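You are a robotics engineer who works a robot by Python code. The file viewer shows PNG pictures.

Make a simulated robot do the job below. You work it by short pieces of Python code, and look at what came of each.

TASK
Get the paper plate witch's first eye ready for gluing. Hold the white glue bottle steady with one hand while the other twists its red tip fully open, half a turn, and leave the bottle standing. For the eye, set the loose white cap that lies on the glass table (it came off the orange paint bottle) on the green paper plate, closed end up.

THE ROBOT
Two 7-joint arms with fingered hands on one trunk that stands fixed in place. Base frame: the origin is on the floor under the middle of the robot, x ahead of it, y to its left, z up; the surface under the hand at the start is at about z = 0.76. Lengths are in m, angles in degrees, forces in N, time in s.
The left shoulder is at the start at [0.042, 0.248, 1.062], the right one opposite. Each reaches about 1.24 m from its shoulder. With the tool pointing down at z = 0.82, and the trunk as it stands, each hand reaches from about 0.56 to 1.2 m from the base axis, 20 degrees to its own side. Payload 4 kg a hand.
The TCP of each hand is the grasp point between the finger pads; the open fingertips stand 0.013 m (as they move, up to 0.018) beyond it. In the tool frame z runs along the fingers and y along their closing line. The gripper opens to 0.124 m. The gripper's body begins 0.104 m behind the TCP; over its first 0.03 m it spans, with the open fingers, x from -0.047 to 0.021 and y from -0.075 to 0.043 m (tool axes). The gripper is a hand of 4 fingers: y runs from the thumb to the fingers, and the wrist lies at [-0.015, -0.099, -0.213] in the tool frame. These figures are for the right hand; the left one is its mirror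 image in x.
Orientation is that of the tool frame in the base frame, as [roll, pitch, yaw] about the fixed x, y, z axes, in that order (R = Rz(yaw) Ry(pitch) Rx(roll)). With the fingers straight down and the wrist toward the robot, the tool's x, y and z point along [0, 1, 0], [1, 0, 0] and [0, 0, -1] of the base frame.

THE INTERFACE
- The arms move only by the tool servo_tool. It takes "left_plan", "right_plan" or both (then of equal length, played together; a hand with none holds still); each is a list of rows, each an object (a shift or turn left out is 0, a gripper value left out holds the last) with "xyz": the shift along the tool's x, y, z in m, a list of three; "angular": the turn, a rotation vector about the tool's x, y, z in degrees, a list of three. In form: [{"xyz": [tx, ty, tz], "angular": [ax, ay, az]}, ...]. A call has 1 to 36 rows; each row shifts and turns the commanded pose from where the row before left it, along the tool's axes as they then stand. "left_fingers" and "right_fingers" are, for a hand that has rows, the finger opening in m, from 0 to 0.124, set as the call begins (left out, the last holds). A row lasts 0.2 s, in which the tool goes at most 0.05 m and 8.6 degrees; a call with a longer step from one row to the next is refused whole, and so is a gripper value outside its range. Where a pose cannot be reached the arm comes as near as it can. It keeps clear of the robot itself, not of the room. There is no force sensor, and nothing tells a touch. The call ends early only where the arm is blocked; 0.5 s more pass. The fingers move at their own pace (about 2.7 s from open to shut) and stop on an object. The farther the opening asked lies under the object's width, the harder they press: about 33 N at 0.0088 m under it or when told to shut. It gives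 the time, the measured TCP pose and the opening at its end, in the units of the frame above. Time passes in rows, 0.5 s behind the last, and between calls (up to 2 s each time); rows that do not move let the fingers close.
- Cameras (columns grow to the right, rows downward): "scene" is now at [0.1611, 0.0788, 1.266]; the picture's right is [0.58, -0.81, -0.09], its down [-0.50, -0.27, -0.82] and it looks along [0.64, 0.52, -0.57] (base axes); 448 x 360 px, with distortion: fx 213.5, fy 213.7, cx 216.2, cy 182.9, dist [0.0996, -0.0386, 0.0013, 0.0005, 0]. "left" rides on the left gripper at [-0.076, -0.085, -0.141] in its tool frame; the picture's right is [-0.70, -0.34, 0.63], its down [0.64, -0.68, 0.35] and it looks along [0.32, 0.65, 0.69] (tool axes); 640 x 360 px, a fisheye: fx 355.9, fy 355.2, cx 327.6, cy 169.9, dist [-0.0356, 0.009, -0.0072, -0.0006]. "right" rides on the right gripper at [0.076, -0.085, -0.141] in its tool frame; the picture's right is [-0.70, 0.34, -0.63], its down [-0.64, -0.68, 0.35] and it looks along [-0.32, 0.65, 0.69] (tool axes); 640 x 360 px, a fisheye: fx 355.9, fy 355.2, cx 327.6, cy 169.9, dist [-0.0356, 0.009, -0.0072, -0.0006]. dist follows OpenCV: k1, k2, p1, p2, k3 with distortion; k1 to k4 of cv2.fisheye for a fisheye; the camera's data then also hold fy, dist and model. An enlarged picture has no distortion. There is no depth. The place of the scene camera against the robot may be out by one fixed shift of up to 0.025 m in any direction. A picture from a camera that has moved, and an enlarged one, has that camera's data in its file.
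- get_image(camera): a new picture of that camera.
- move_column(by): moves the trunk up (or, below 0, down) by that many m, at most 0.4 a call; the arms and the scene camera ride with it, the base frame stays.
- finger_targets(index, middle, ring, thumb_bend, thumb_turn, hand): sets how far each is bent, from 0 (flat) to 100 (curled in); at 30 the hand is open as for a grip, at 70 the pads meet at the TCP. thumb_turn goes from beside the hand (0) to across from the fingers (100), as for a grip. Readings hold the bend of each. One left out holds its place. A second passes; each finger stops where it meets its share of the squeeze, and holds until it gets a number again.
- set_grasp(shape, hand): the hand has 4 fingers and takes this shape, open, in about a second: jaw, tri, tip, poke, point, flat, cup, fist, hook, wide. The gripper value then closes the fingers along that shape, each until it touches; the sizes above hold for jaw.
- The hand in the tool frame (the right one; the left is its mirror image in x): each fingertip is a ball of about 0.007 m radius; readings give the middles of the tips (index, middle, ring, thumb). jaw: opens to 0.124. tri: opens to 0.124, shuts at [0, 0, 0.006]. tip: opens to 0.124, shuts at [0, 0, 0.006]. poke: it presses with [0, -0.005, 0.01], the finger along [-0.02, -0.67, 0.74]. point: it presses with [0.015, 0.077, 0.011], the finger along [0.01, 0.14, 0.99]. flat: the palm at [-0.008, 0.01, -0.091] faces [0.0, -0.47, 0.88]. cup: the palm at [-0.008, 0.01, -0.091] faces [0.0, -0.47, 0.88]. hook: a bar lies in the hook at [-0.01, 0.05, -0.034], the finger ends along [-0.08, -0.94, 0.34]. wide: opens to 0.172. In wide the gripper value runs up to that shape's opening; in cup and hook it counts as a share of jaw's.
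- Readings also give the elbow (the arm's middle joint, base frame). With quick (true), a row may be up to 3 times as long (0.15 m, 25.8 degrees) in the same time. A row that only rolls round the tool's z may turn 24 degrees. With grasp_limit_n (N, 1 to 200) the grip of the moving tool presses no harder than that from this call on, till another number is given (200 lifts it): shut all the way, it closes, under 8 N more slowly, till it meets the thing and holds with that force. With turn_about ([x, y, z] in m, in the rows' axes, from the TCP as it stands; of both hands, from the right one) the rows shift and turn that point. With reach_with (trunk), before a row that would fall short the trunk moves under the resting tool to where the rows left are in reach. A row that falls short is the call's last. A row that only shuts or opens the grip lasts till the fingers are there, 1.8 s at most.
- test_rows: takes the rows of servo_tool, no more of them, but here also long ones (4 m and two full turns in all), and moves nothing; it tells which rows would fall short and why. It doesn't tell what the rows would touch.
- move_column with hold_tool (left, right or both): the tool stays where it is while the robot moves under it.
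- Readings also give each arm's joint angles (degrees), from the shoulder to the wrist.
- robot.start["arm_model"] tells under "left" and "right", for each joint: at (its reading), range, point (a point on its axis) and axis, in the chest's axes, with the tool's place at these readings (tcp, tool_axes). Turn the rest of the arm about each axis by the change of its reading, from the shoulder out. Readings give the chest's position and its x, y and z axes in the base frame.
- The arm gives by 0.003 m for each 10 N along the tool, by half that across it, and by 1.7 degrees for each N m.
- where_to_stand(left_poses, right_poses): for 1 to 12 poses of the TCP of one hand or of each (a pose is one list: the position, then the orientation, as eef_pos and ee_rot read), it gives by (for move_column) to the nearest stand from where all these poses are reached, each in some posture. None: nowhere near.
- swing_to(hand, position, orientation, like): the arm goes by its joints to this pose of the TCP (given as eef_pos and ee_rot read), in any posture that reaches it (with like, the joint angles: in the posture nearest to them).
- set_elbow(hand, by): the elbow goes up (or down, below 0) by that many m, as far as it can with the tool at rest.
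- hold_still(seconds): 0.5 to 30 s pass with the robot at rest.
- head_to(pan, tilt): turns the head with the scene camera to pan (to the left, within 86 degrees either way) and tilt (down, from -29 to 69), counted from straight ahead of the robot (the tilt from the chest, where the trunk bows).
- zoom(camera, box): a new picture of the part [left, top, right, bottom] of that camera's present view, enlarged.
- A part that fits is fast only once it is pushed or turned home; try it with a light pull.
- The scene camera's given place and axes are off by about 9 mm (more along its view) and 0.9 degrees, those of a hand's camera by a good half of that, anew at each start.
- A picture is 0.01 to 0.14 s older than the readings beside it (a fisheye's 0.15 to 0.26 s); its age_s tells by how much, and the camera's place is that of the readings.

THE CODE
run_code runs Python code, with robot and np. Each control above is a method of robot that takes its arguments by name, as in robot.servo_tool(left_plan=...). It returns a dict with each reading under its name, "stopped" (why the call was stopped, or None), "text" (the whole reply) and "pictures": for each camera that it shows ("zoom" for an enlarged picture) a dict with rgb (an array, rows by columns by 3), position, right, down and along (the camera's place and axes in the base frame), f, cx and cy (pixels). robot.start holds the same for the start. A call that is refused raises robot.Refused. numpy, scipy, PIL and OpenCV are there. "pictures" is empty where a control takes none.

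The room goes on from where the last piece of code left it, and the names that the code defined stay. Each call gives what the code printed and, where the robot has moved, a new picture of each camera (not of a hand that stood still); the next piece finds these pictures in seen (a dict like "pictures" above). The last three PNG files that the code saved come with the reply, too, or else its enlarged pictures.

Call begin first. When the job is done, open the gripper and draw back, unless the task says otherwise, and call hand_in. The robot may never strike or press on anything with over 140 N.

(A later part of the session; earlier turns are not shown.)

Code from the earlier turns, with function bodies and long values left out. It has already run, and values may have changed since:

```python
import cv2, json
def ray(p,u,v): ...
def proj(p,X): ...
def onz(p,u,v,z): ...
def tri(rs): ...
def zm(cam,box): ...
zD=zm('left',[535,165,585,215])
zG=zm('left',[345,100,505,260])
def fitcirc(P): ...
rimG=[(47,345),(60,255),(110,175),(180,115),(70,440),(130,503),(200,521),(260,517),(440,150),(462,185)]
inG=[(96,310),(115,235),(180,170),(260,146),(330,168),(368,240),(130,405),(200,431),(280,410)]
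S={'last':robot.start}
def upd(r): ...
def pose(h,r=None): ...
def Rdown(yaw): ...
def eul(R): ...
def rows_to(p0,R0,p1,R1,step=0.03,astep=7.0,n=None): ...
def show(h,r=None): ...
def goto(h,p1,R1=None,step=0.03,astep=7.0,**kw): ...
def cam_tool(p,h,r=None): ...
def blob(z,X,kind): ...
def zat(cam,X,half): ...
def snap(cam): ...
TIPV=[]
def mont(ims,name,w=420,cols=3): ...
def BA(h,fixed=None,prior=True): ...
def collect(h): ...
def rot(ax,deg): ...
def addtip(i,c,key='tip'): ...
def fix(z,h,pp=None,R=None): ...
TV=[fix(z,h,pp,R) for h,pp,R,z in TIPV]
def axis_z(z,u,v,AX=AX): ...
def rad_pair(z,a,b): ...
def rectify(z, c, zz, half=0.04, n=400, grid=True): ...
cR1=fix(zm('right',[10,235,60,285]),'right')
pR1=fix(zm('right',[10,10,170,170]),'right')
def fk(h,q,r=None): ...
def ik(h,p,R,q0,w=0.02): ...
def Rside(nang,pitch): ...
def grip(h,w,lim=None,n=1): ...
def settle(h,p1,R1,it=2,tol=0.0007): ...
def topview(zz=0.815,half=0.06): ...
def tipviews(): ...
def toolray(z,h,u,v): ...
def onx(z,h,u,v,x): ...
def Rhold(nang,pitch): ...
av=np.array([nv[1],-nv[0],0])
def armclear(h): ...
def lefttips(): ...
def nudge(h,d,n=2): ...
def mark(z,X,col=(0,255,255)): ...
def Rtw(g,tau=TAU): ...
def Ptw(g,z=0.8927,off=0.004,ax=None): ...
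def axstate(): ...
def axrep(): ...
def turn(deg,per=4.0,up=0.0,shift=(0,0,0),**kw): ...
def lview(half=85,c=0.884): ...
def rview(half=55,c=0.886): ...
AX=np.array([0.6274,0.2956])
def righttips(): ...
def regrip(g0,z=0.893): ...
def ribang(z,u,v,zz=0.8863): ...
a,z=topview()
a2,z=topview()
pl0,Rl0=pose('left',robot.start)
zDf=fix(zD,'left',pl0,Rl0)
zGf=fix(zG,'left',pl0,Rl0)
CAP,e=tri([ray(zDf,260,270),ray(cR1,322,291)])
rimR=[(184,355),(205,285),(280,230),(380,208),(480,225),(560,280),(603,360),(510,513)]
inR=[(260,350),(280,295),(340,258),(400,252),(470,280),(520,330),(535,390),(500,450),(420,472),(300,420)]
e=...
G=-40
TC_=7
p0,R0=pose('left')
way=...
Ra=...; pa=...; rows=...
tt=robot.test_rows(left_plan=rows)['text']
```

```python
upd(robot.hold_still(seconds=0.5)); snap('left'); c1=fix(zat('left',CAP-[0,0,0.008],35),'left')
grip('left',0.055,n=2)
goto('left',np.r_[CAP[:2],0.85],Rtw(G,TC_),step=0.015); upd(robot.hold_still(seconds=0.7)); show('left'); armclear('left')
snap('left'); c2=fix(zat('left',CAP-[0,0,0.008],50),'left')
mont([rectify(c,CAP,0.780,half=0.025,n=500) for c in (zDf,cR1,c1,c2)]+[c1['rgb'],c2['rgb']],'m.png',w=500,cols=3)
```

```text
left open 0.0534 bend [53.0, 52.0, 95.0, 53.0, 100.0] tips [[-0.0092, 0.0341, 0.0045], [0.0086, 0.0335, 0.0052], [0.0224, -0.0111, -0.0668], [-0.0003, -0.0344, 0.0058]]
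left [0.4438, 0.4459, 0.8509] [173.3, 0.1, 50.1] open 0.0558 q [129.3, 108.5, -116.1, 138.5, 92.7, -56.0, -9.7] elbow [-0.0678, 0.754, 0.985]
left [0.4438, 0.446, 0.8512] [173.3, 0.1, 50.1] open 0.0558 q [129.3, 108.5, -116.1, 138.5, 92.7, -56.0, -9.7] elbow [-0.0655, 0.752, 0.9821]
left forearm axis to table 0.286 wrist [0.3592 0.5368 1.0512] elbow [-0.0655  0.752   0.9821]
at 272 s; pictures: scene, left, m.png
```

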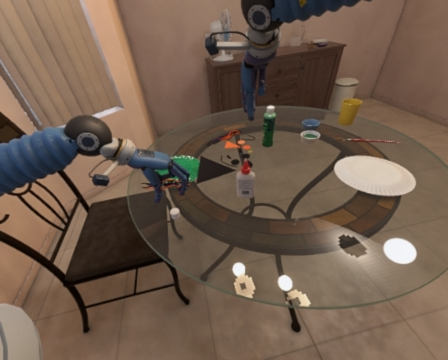

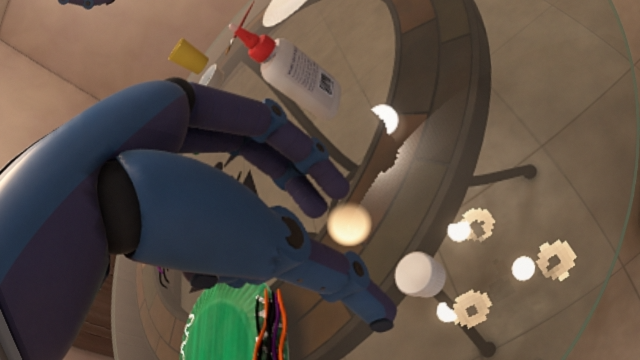

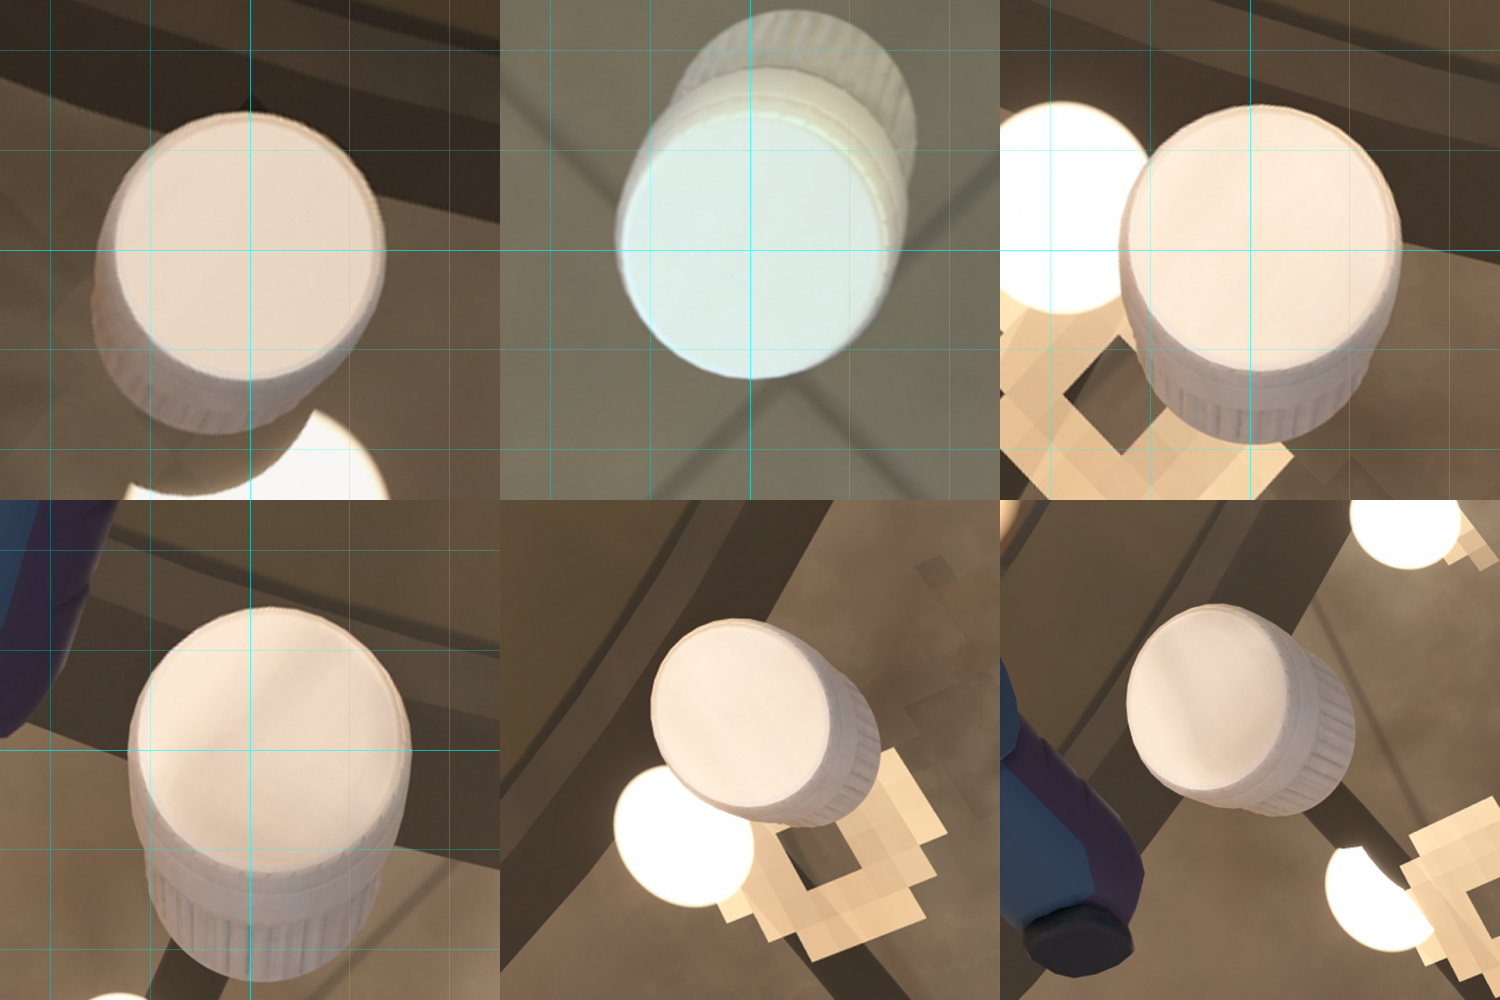

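```python
CAP2=np.array([0.447,0.4457]); TC_=4
RC=Rtw(G,TC_); hvC=np.array([np.cos(np.radians(G)),np.sin(np.radians(G)),0]); xvC=np.array([-hvC[1],hvC[0],0])
PC=np.r_[CAP2,0.7805]-0.0036*hvC
def captips(c=CAP2):
    p,R=pose('left'); r=S['last']
    for nm,t_ in zip('imrt',r['left_fingertips']):
        if nm=='r': continue
        X=p+R@t_; e=X-np.r_[c,0]; print(nm,'h %.4f x %.4f z %.4f r %.4f'%(e@hvC,e@xvC,X[2],np.hypot(e[0],e[1])))
    print('bend',r['left_bend'],'open',r['left_opening'],'tcp',p)
goto('left',PC+[0,0,0.028],RC,step=0.008); upd(robot.hold_still(seconds=0.6)); captips()
snap('left'); c3=fix(zat('left',np.r_[CAP2,0.775],70),'left')
goto('left',PC+[0,0,0.001],RC,step=0.004); upd(robot.hold_still(seconds=0.6)); captips()
snap('left'); c4=fix(zat('left',np.r_[CAP2,0.775],70),'left')
zs=zm('scene',[145,183,205,233])
mont([rectify(c3,CAP2,0.781,half=0.04,n=500),rectify(c4,CAP2,0.781,half=0.04,n=500),zs['rgb']],'m.png',w=500,cols=3)
```

```text
left [0.4466, 0.4501, 0.8078] [176.0, -0.2, 49.7] open 0.0558 q [125.9, 107.2, -118.6, 137.6, 89.1, -53.3, -10.2] elbow [-0.0598, 0.7512, 0.9863]
i h 0.0309 x -0.0060 z 0.8059 r 0.0315
m h 0.0320 x 0.0125 z 0.8064 r 0.0343
t h -0.0381 x 0.0039 z 0.7991 r 0.0383
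bend [53.0, 52.0, 95.0, 52.0, 100.0] open 0.0558 tcp [0.4466 0.4505 0.808 ]
left [0.4444, 0.4486, 0.7833] [176.0, -0.2, 49.7] open 0.0558 q [123.2, 107.2, -119.0, 137.9, 87.2, -50.5, -10.3] elbow [-0.0622, 0.7569, 0.991]
i h 0.0304 x -0.0088 z 0.7813 r 0.0317
m h 0.0315 x 0.0097 z 0.7818 r 0.0329
t h -0.0385 x 0.0011 z 0.7745 r 0.0385
bend [53.0, 52.0, 95.0, 52.0, 100.0] open 0.0558 tcp [0.4444 0.4486 0.7834]
at 276 s; pictures: scene, left, m.png
```

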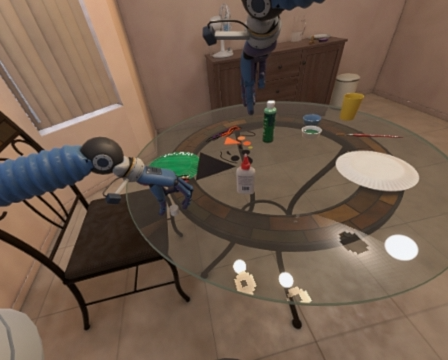

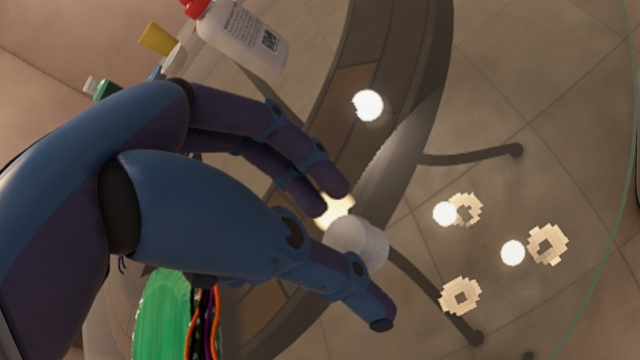

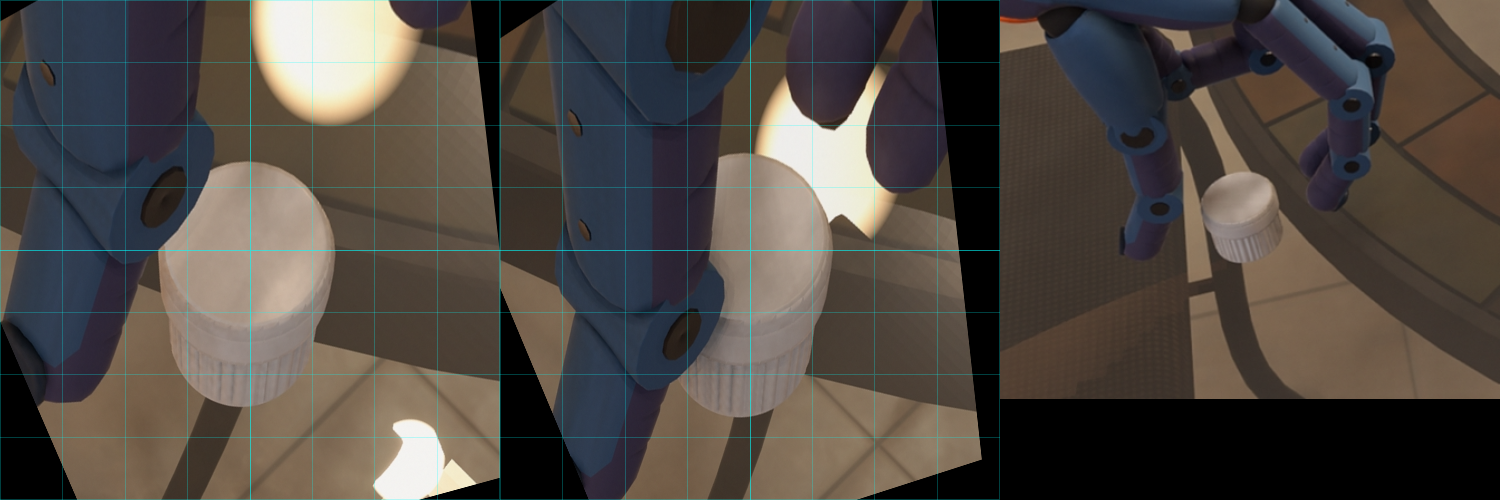

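```python
nudge('left',[0,0,-0.0025],n=3); upd(robot.hold_still(seconds=0.5)); captips()
grip('left',0.04,lim=5,n=3); captips()
zs0=zm('scene',[155,190,195,225])
grip('left',0.0,lim=5,n=8); upd(robot.hold_still(seconds=0.8)); captips()
snap('left'); c4=fix(zat('left',np.r_[CAP2,0.775],70),'left')
zs=zm('scene',[155,190,195,225])
mont([zs0['rgb'],zs['rgb'],c4['rgb']],'m.png',w=560,cols=3)
```

```text
i h 0.0315 x -0.0105 z 0.7774 r 0.0332
m h 0.0325 x 0.0079 z 0.7779 r 0.0335
t h -0.0375 x -0.0007 z 0.7706 r 0.0375
bend [53.0, 52.0, 95.0, 52.0, 100.0] open 0.0558 tcp [0.4441 0.4466 0.7795]
left open 0.0406 bend [57.0, 57.0, 95.0, 57.0, 100.0] tips [[-0.0093, 0.0271, 0.0049], [0.0089, 0.0266, 0.0042], [0.0228, -0.0111, -0.0663], [0.0003, -0.0278, 0.0071]]
i h 0.0245 x -0.0106 z 0.7765 r 0.0267
m h 0.0241 x 0.0076 z 0.7772 r 0.0252
t h -0.0300 x -0.0007 z 0.7705 r 0.0300
bend [57.0, 57.0, 95.0, 57.0, 100.0] open 0.0406 tcp [0.4441 0.4466 0.7795]
left open 0.0239 bend [62.0, 62.0, 100.0, 63.0, 100.0] tips [[-0.0087, 0.0201, 0.0043], [0.009, 0.0199, 0.0039], [0.0242, -0.008, -0.0776], [0.0002, -0.0181, 0.0069]]
i h 0.0159 x -0.0099 z 0.7760 r 0.0187
m h 0.0180 x 0.0083 z 0.7761 r 0.0199
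t h -0.0204 x -0.0009 z 0.7715 r 0.0204
bend [62.0, 62.0, 100.0, 63.0, 100.0] open 0.0235 tcp [0.4441 0.4466 0.7796]
at 282 s; pictures: scene, left, m.png
```

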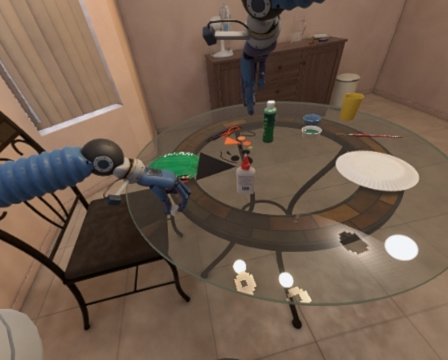

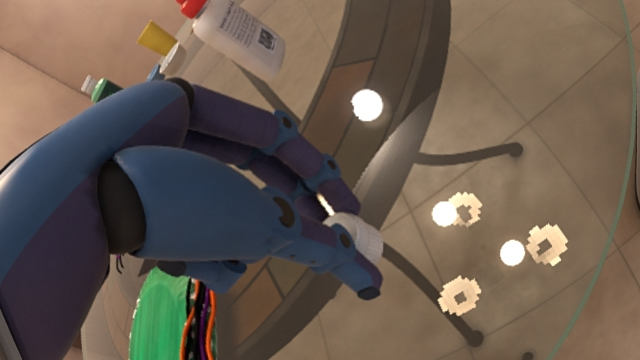

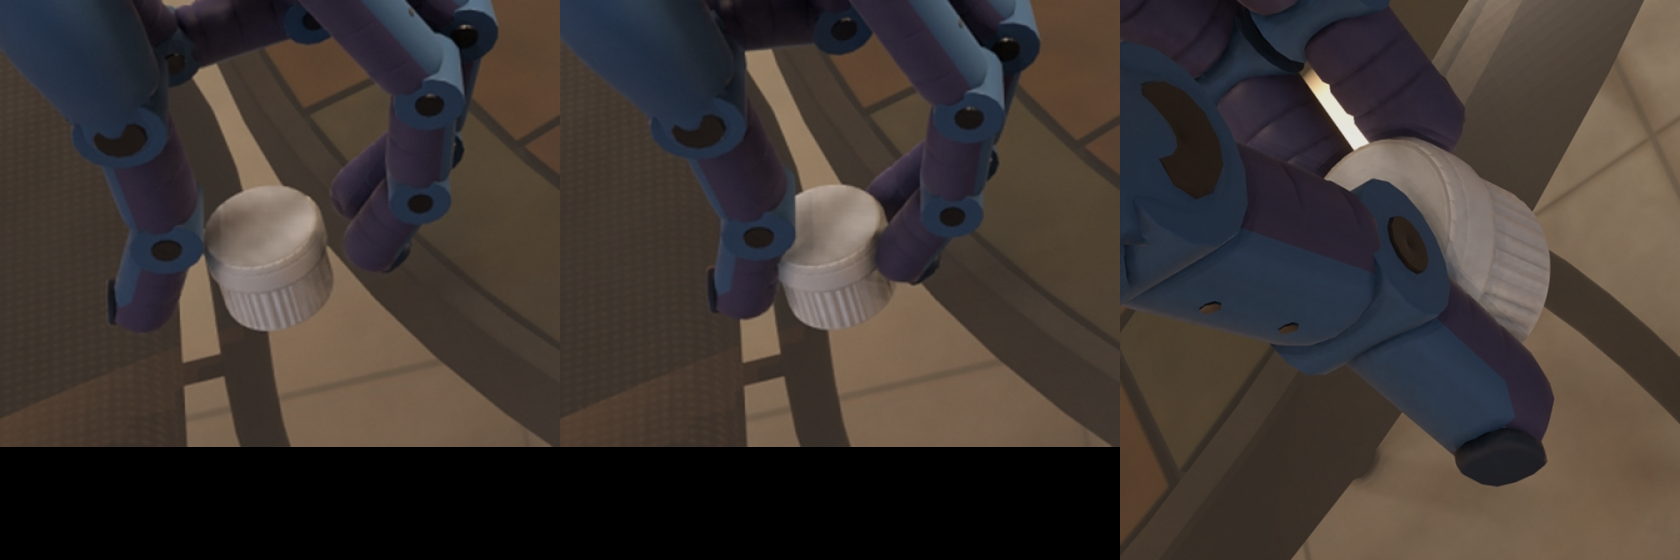

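```python
PICK=pose('left'); 
def capview():
    snap('left'); return zm('left',[290,170,430,310])
k0=capview()
nudge('left',[0,0,0.010],n=6); upd(robot.hold_still(seconds=0.8)); captips()
k1=capview(); zs=zm('scene',[155,188,195,223])
mont([k0['rgb'],k1['rgb'],zs['rgb']],'m.png',w=560,cols=3)
```

```text
i h 0.0152 x -0.0096 z 0.7862 r 0.0180
m h 0.0163 x 0.0095 z 0.7859 r 0.0189
t h -0.0220 x -0.0008 z 0.7813 r 0.0220
bend [62.0, 62.0, 100.0, 63.0, 100.0] open 0.0236 tcp [0.4435 0.4486 0.7894]
at 285 s; pictures: scene, left, m.png
```

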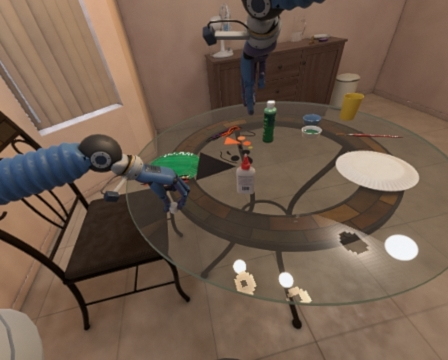

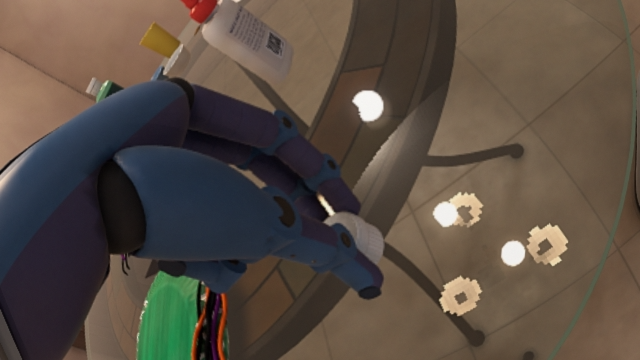

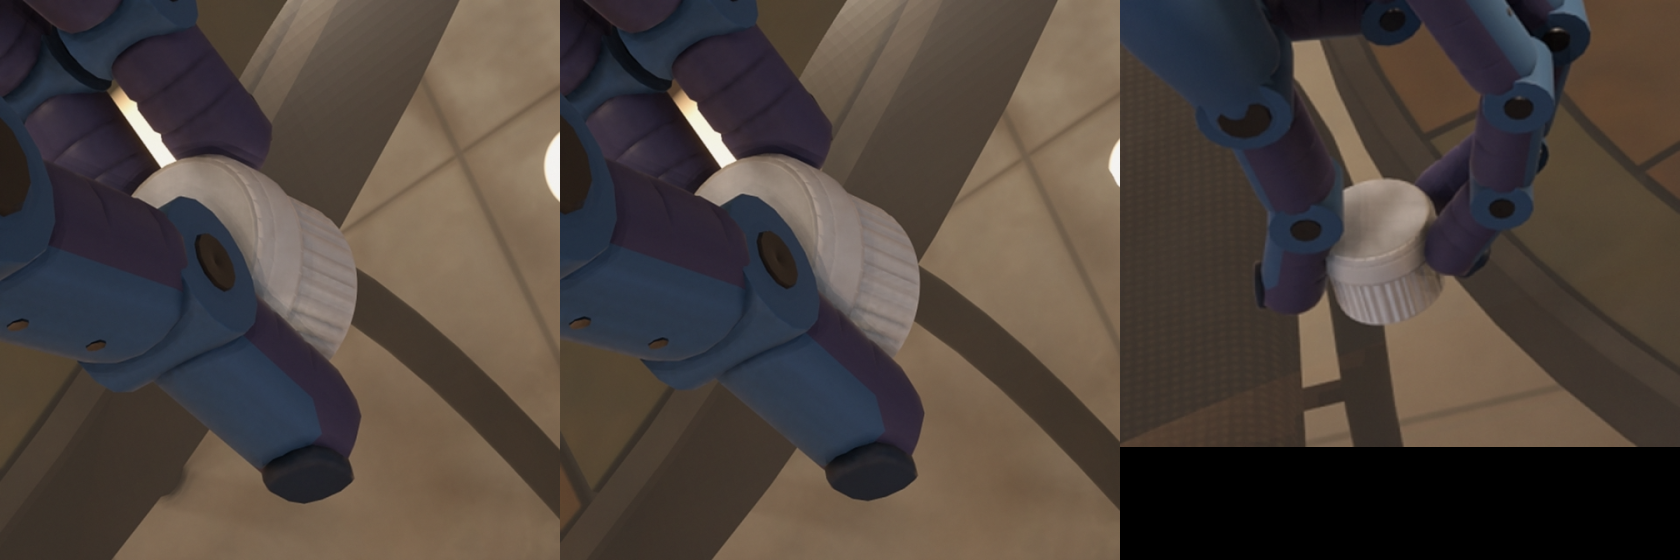

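```python
PLC=np.array([0.6345,0.6135]); EYE=PLC+0.016*np.array([0.5,-0.865])-0.025*np.array([0.865,0.5]); print(EYE)
capoff=np.r_[CAP2,0]-np.r_[PICK[0][:2],0]
goto('left',np.r_[pose('left')[0][:2],0.835],RC,step=0.006)
goto('left',np.r_[EYE,0.835]-capoff,RC,step=0.010); upd(robot.hold_still(seconds=0.7)); armclear('left')
k2=capview()
snap('right'); pR2=fix(zat('right',np.r_[PLC,0.77],75),'right')
zs=zm('scene',[135,135,215,200])
mont([k2['rgb'],pR2['rgb'],zs['rgb']],'m.png',w=560,cols=3)
mont([rectify(c,PLC,0.772,half=0.12,n=600,grid=False) for c in (zGf,pR1,pR2)],'m2.png',w=600,cols=3)
```

```text
[0.6209 0.5872]
left [0.445, 0.4474, 0.8367] [176.0, 0.2, 50.0] open 0.0236 q [126.0, 107.0, -113.8, 138.3, 92.1, -56.4, -8.7] elbow [-0.0565, 0.7567, 0.9906]
left [0.6144, 0.5872, 0.8334] [175.9, 0.1, 50.5] open 0.0258 q [124.2, 92.2, -115.5, 108.6, 107.5, -52.5, -29.5] elbow [0.0621, 0.7678, 1.0489]
left forearm axis to table 0.279 wrist [0.5361 0.6709 1.0391] elbow [0.0621 0.7678 1.0489]
at 292 s; pictures: scene, left, m.png, m2.png
```

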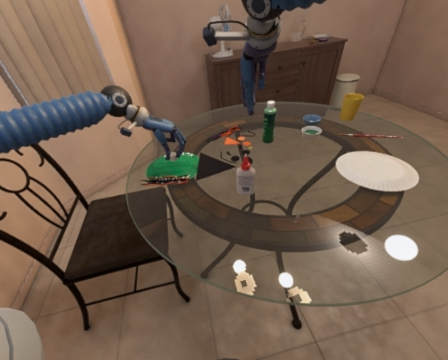

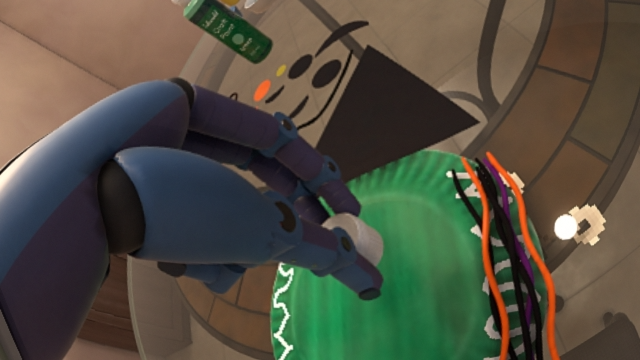

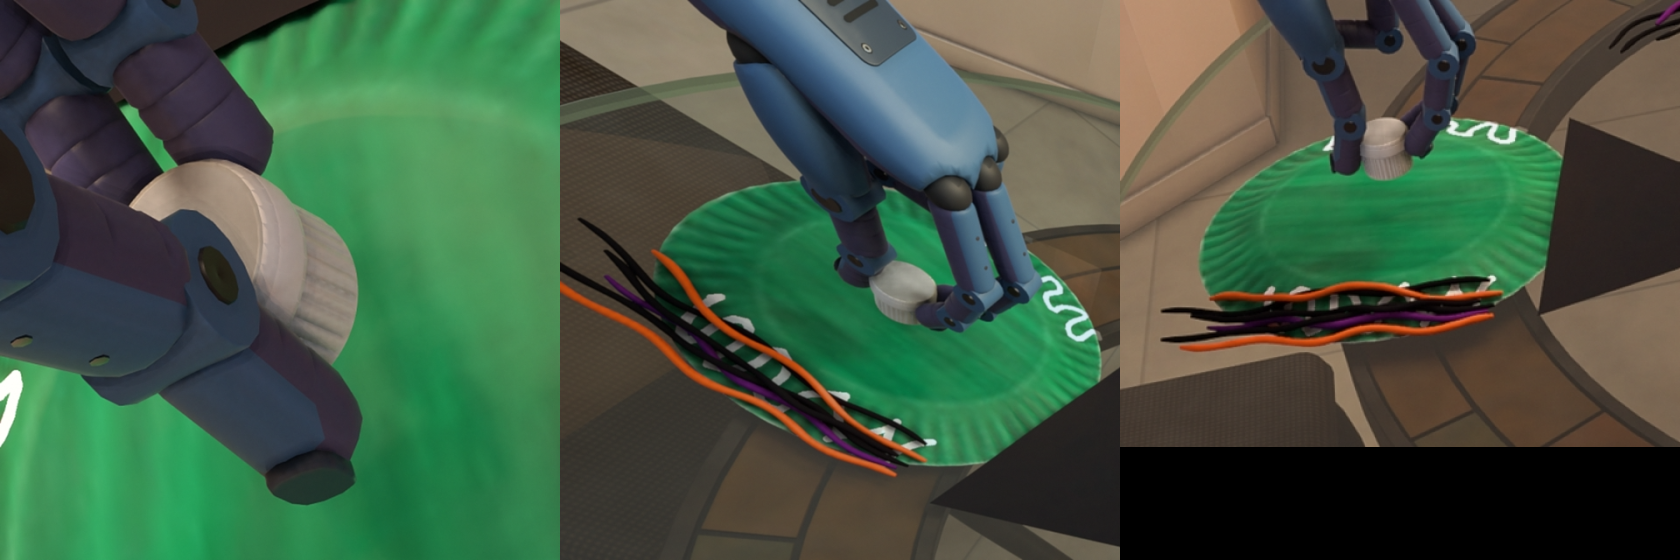

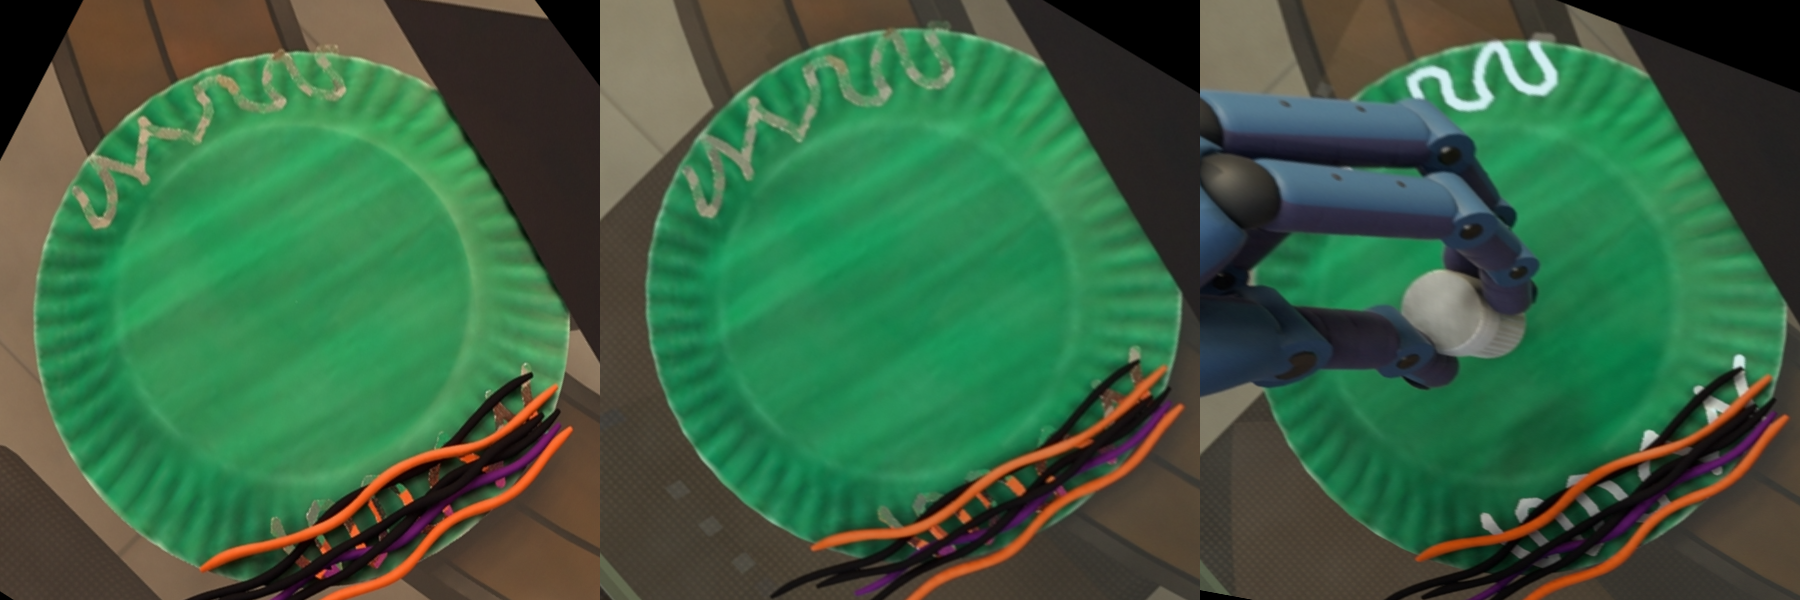

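```python
def hp(im):
    g=im[...,1].astype(np.float32)+im[...,0].astype(np.float32); return cv2.GaussianBlur(g,(0,0),1.2)-cv2.GaussianBlur(g,(0,0),6)
a_=np.linspace(0.08,-0.08,400); XX,YY=np.meshgrid(a_,a_,indexing='ij'); rr=np.hypot(XX,YY)
for zz in np.arange(0.766,0.7781,0.001):
    A_,B_,C_=[hp(rectify(c,PLC,zz,half=0.08,n=400,grid=False)) for c in (zGf,pR1,pR2)]
    m=rr<0.066; m2=(rr<0.074)&(XX>-0.04); m3=(rr<0.074)&(YY<-0.045)&(XX>-0.03)
    print(round(zz,3),*[round(float(np.corrcoef(u[k],v[k])[0,1]),3) for u,v,k in ((A_,B_,m),(A_,B_,m2),(A_,C_,m3))])
```

```text
0.766 0.016 -0.035 0.118
0.767 0.194 0.136 0.243
0.768 0.411 0.365 0.399
0.769 0.635 0.606 0.561
0.77 0.815 0.795 0.693
0.771 0.904 0.879 0.753
0.772 0.873 0.826 0.716
0.773 0.744 0.658 0.592
0.774 0.558 0.434 0.409
0.775 0.357 0.219 0.198
0.776 0.162 0.06 -0.006
0.777 -0.013 -0.035 -0.178
0.778 -0.147 -0.076 -0.291
at 292 s; pictures: none, as the robot has not moved
```

```python
PP=np.r_[EYE,0.7908]-capoff
goto('left',PP+[0,0,0.012],RC,step=0.005); upd(robot.hold_still(seconds=0.6)); captips(EYE)
goto('left',PP+[0,0,0.002],RC,step=0.002); upd(robot.hold_still(seconds=0.6)); captips(EYE)
k3=capview()
snap('right'); pR3=fix(zat('right',np.r_[EYE,0.78],30),'right')
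zs=zm('scene',[157,148,197,183])
mont([k3['rgb'],pR3['rgb'],zs['rgb']],'m.png',w=560,cols=3)
```

```text
left [0.619, 0.5907, 0.8012] [175.9, 0.2, 50.0] open 0.0254 q [121.5, 91.5, -116.6, 107.4, 108.4, -49.3, -32.1] elbow [0.0676, 0.7696, 1.0477]
i h 0.0155 x -0.0078 z 0.7976 r 0.0173
m h 0.0171 x 0.0111 z 0.7975 r 0.0204
t h -0.0205 x 0.0017 z 0.7917 r 0.0205
bend [62.0, 62.0, 100.0, 61.0, 100.0] open 0.0254 tcp [0.619  0.5907 0.8011]
left [0.6171, 0.587, 0.7933] [175.9, 0.2, 50.0] open 0.0254 q [120.8, 91.5, -116.8, 107.9, 108.1, -48.3, -32.0] elbow [0.0676, 0.7696, 1.0477]
i h 0.0163 x -0.0119 z 0.7900 r 0.0202
m h 0.0179 x 0.0070 z 0.7899 r 0.0192
t h -0.0196 x -0.0024 z 0.7841 r 0.0198
bend [62.0, 62.0, 100.0, 61.0, 100.0] open 0.0254 tcp [0.617  0.587  0.7935]
at 297 s; pictures: scene, left, m.png
```

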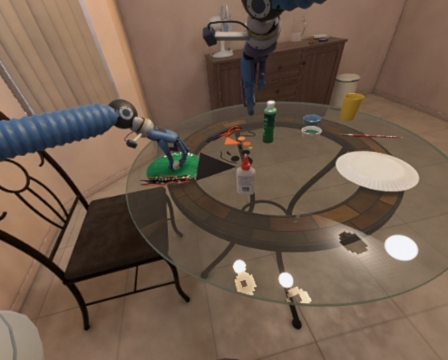

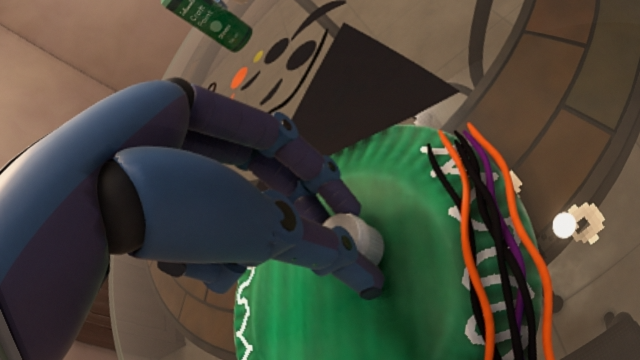

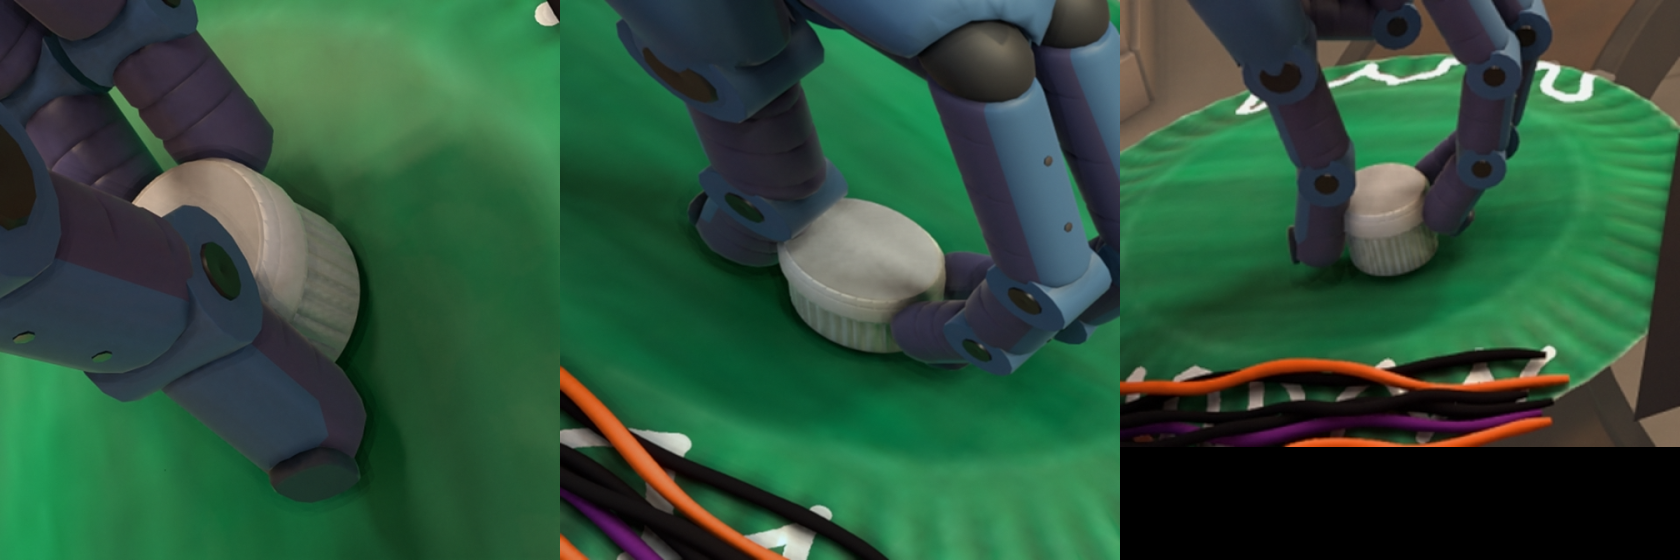

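```python
nudge('left',[0,0,-0.0020],n=4); upd(robot.hold_still(seconds=0.6)); captips(EYE)
if pose('left')[0][2]>0.7916:
    nudge('left',[0,0,-0.0008],n=2); upd(robot.hold_still(seconds=0.6)); captips(EYE)
k4=capview()
grip('left',0.034,lim=5,n=3); grip('left',0.052,n=3); upd(robot.hold_still(seconds=0.6)); captips(EYE)
k5=capview(); zs=zm('scene',[157,148,197,183])
mont([k4['rgb'],k5['rgb'],zs['rgb']],'m.png',w=560,cols=3)
```

```text
i h 0.0163 x -0.0105 z 0.7888 r 0.0194
m h 0.0179 x 0.0084 z 0.7887 r 0.0198
t h -0.0197 x -0.0010 z 0.7829 r 0.0197
bend [62.0, 62.0, 100.0, 61.0, 100.0] open 0.0254 tcp [0.6179 0.5881 0.7923]
i h 0.0169 x -0.0104 z 0.7866 r 0.0198
m h 0.0185 x 0.0085 z 0.7865 r 0.0204
t h -0.0194 x -0.0001 z 0.7809 r 0.0194
bend [62.0, 62.0, 100.0, 61.0, 100.0] open 0.0251 tcp [0.6184 0.5878 0.7901]
left open 0.0329 bend [59.0, 59.0, 95.0, 60.0, 100.0] tips [[-0.0091, 0.0242, 0.0048], [0.009, 0.0239, 0.0048], [0.0239, -0.0103, -0.0683], [0.0001, -0.0235, 0.0071]]
left open 0.0517 bend [53.0, 53.0, 95.0, 54.0, 100.0] tips [[-0.0096, 0.0337, 0.0043], [0.0083, 0.0331, 0.0037], [0.0244, -0.0101, -0.0664], [0.0004, -0.0334, 0.0071]]
i h 0.0315 x -0.0106 z 0.7878 r 0.0333
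m h 0.0309 x 0.0073 z 0.7882 r 0.0318
t h -0.0352 x -0.0007 z 0.7801 r 0.0352
bend [53.0, 53.0, 95.0, 54.0, 100.0] open 0.0517 tcp [0.6184 0.5879 0.7896]
at 303 s; pictures: scene, left, m.png
```

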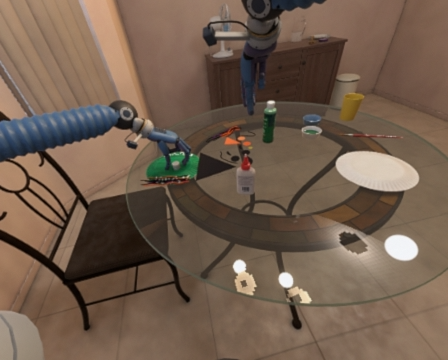

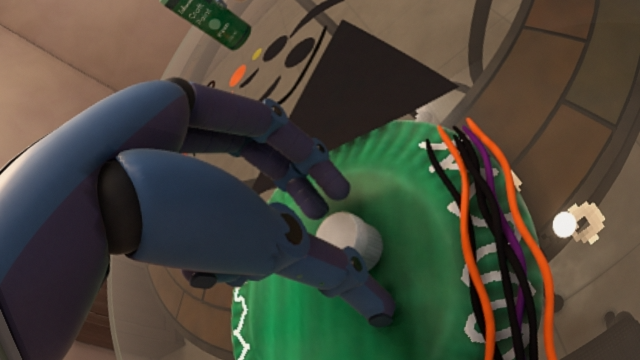

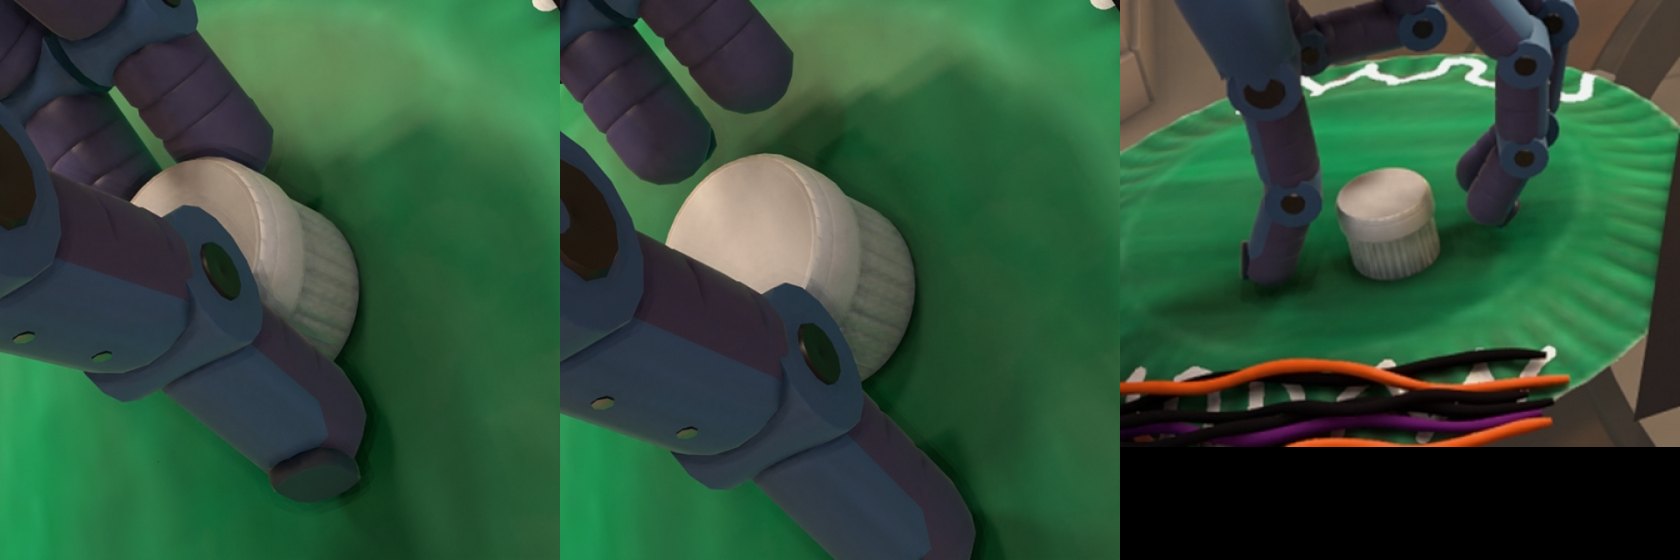

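```python
nudge('left',[0,0,0.04],n=8)
goto('left',pose('left')[0]+[-0.03,0.0,0.10],step=0.02)
goto('left',[0.50,0.60,1.05],Rdown(60),step=0.02,astep=4)
grip('left',0.12,n=3)
NEW={}
for i in (2,7):
    h,pp,R,z=TIPV[i]
    goto('right',pp,R,step=0.02,astep=4); upd(robot.hold_still(seconds=0.8)); snap('right')
    NEW[i]=fix(zat('right',np.r_[AX,0.885],45),'right')
mont([rectify(v,AX,0.875,half=0.035,n=600,grid=False) for v in (TV[2],NEW[2],TV[7],NEW[7])],'m.png',w=600,cols=2)
```

```text
left [0.5878, 0.5842, 0.9311] [175.9, 0.2, 50.0] open 0.0517 q [125.7, 94.1, -104.2, 110.9, 108.8, -64.0, -24.9] elbow [0.0466, 0.7693, 1.043]
left [0.4999, 0.5991, 1.0494] [179.9, -0.2, 59.8] open 0.0518 q [129.6, 98.2, -91.0, 116.0, 105.3, -81.5, -9.1] elbow [0.0077, 0.7661, 1.0365]
left open 0.1144 bend [32.0, 31.0, 95.0, 22.0, 98.0] tips [[-0.009, 0.067, 0.0054], [0.0082, 0.0668, 0.0046], [0.0244, -0.0101, -0.0664], [0.0006, -0.0668, 0.0012]]
right [0.6207, 0.3598, 1.0311] [179.8, 0.1, 149.9] open 0.0387 q [122.8, 0.7, -95.0, 89.5, -86.4, 53.3, -145.4] elbow [0.5188, -0.2158, 1.2684]
right [0.6612, 0.1983, 1.0016] [155.6, -25.6, 136.0] open 0.0387 q [109.0, 28.4, -92.4, 113.3, -124.6, 34.3, -101.6] elbow [0.5107, -0.463, 1.1417]
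at 320 s; pictures: scene, right, left, m.png
```

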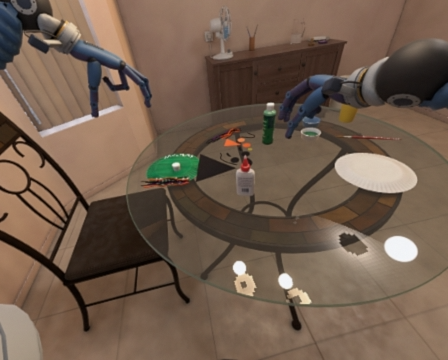

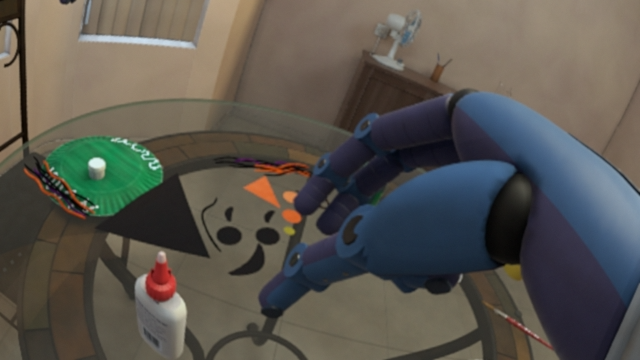

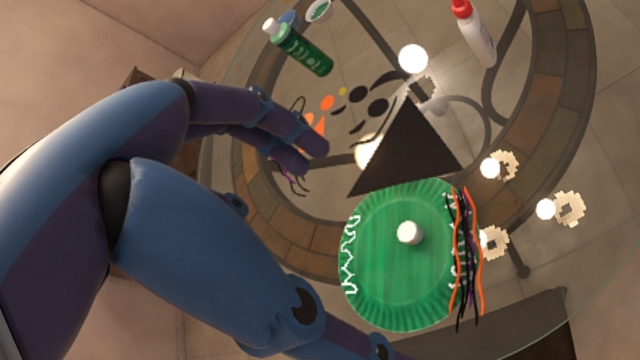

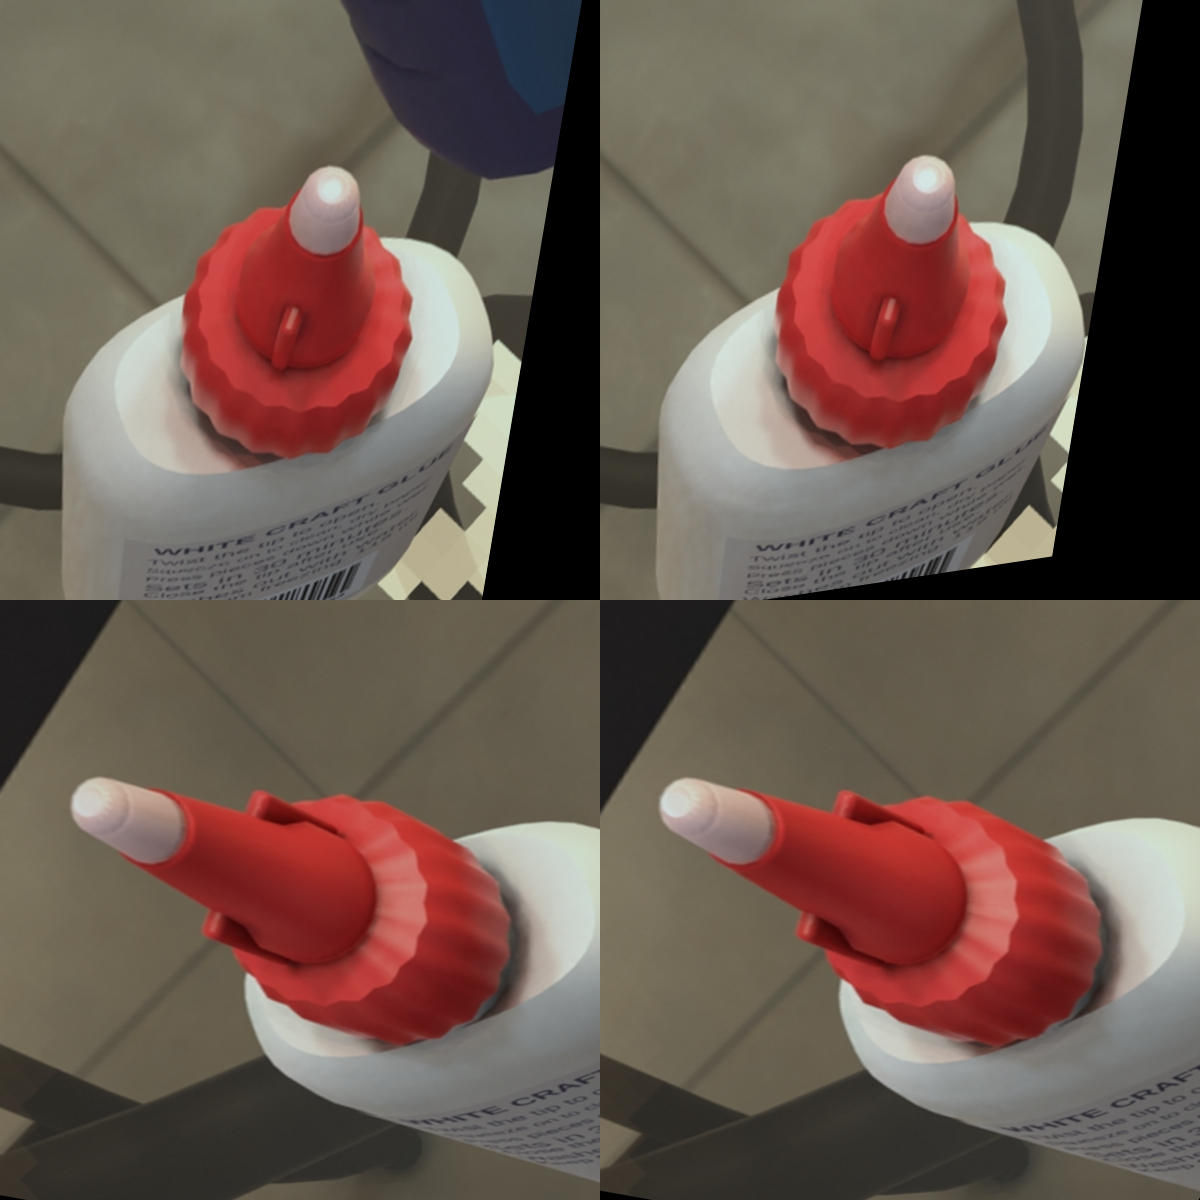

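```python
goto('right',[0.68,0.10,1.11],Rdown(100),step=0.02,astep=4)
grip('right',0.12,n=3)
upd(robot.hold_still(seconds=2))
zs=zm('scene',[130,100,290,225])
snap('left'); zp=fix(zat('left',np.r_[PLC,0.775],90),'left')
mont([rectify(zGf,PLC,0.771,half=0.125,n=600,grid=False),rectify(zp,PLC,0.771,half=0.125,n=600,grid=False),zs['rgb']],'m.png',w=600,cols=3)
show('left');show('right')
```

```text
right [0.6837, 0.0994, 1.1075] [179.8, -0.6, 99.5] open 0.0387 q [131.9, 21.6, -98.0, 103.7, -95.0, 75.4, -104.6] elbow [0.4617, -0.4019, 1.3268]
right open 0.1136 bend [32.0, 32.0, 95.0, 11.0, 98.0] tips [[0.009, 0.0665, 0.0045], [-0.009, 0.0674, 0.0043], [-0.0236, -0.0104, -0.067], [0.0, -0.0669, 0.0017]]
left [0.5014, 0.6002, 1.0488] [-179.9, -0.2, 59.7] open 0.1144 q [129.3, 98.3, -91.2, 115.9, 105.3, -81.3, -9.4] elbow [0.0079, 0.7683, 1.0396]
right [0.6837, 0.0996, 1.1077] [179.8, -0.6, 99.5] open 0.1136 q [131.9, 21.5, -98.0, 103.7, -95.0, 75.4, -104.6] elbow [0.4621, -0.4079, 1.3255]
at 330 s; pictures: scene, right, m.png
```

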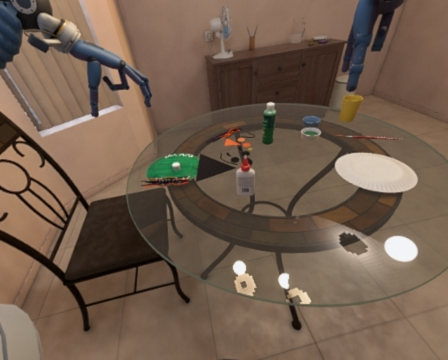

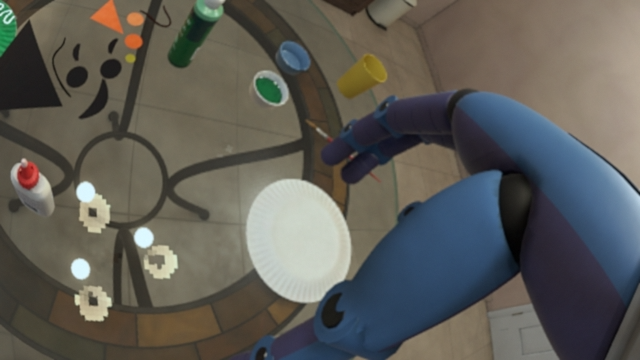

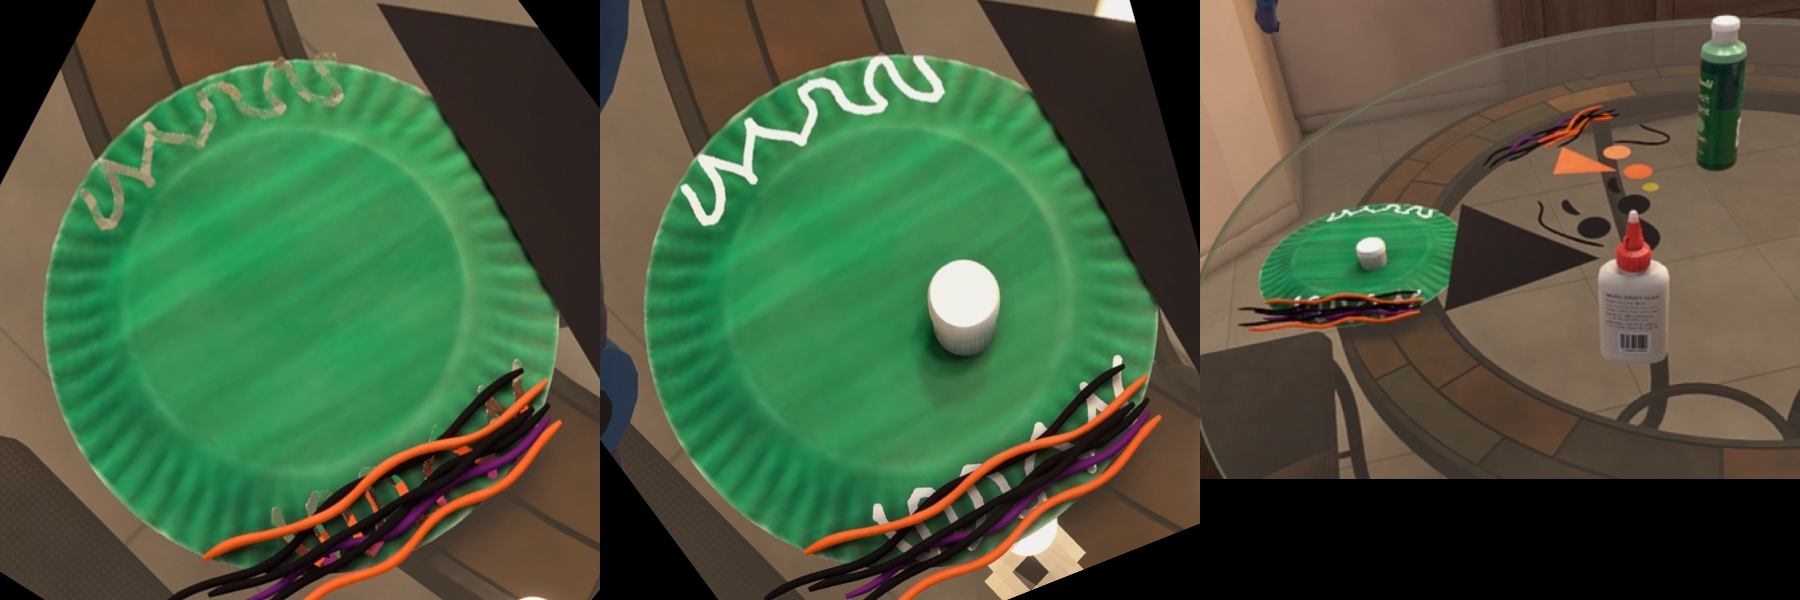

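Request:
hand_in()

```text
Handed in.
```

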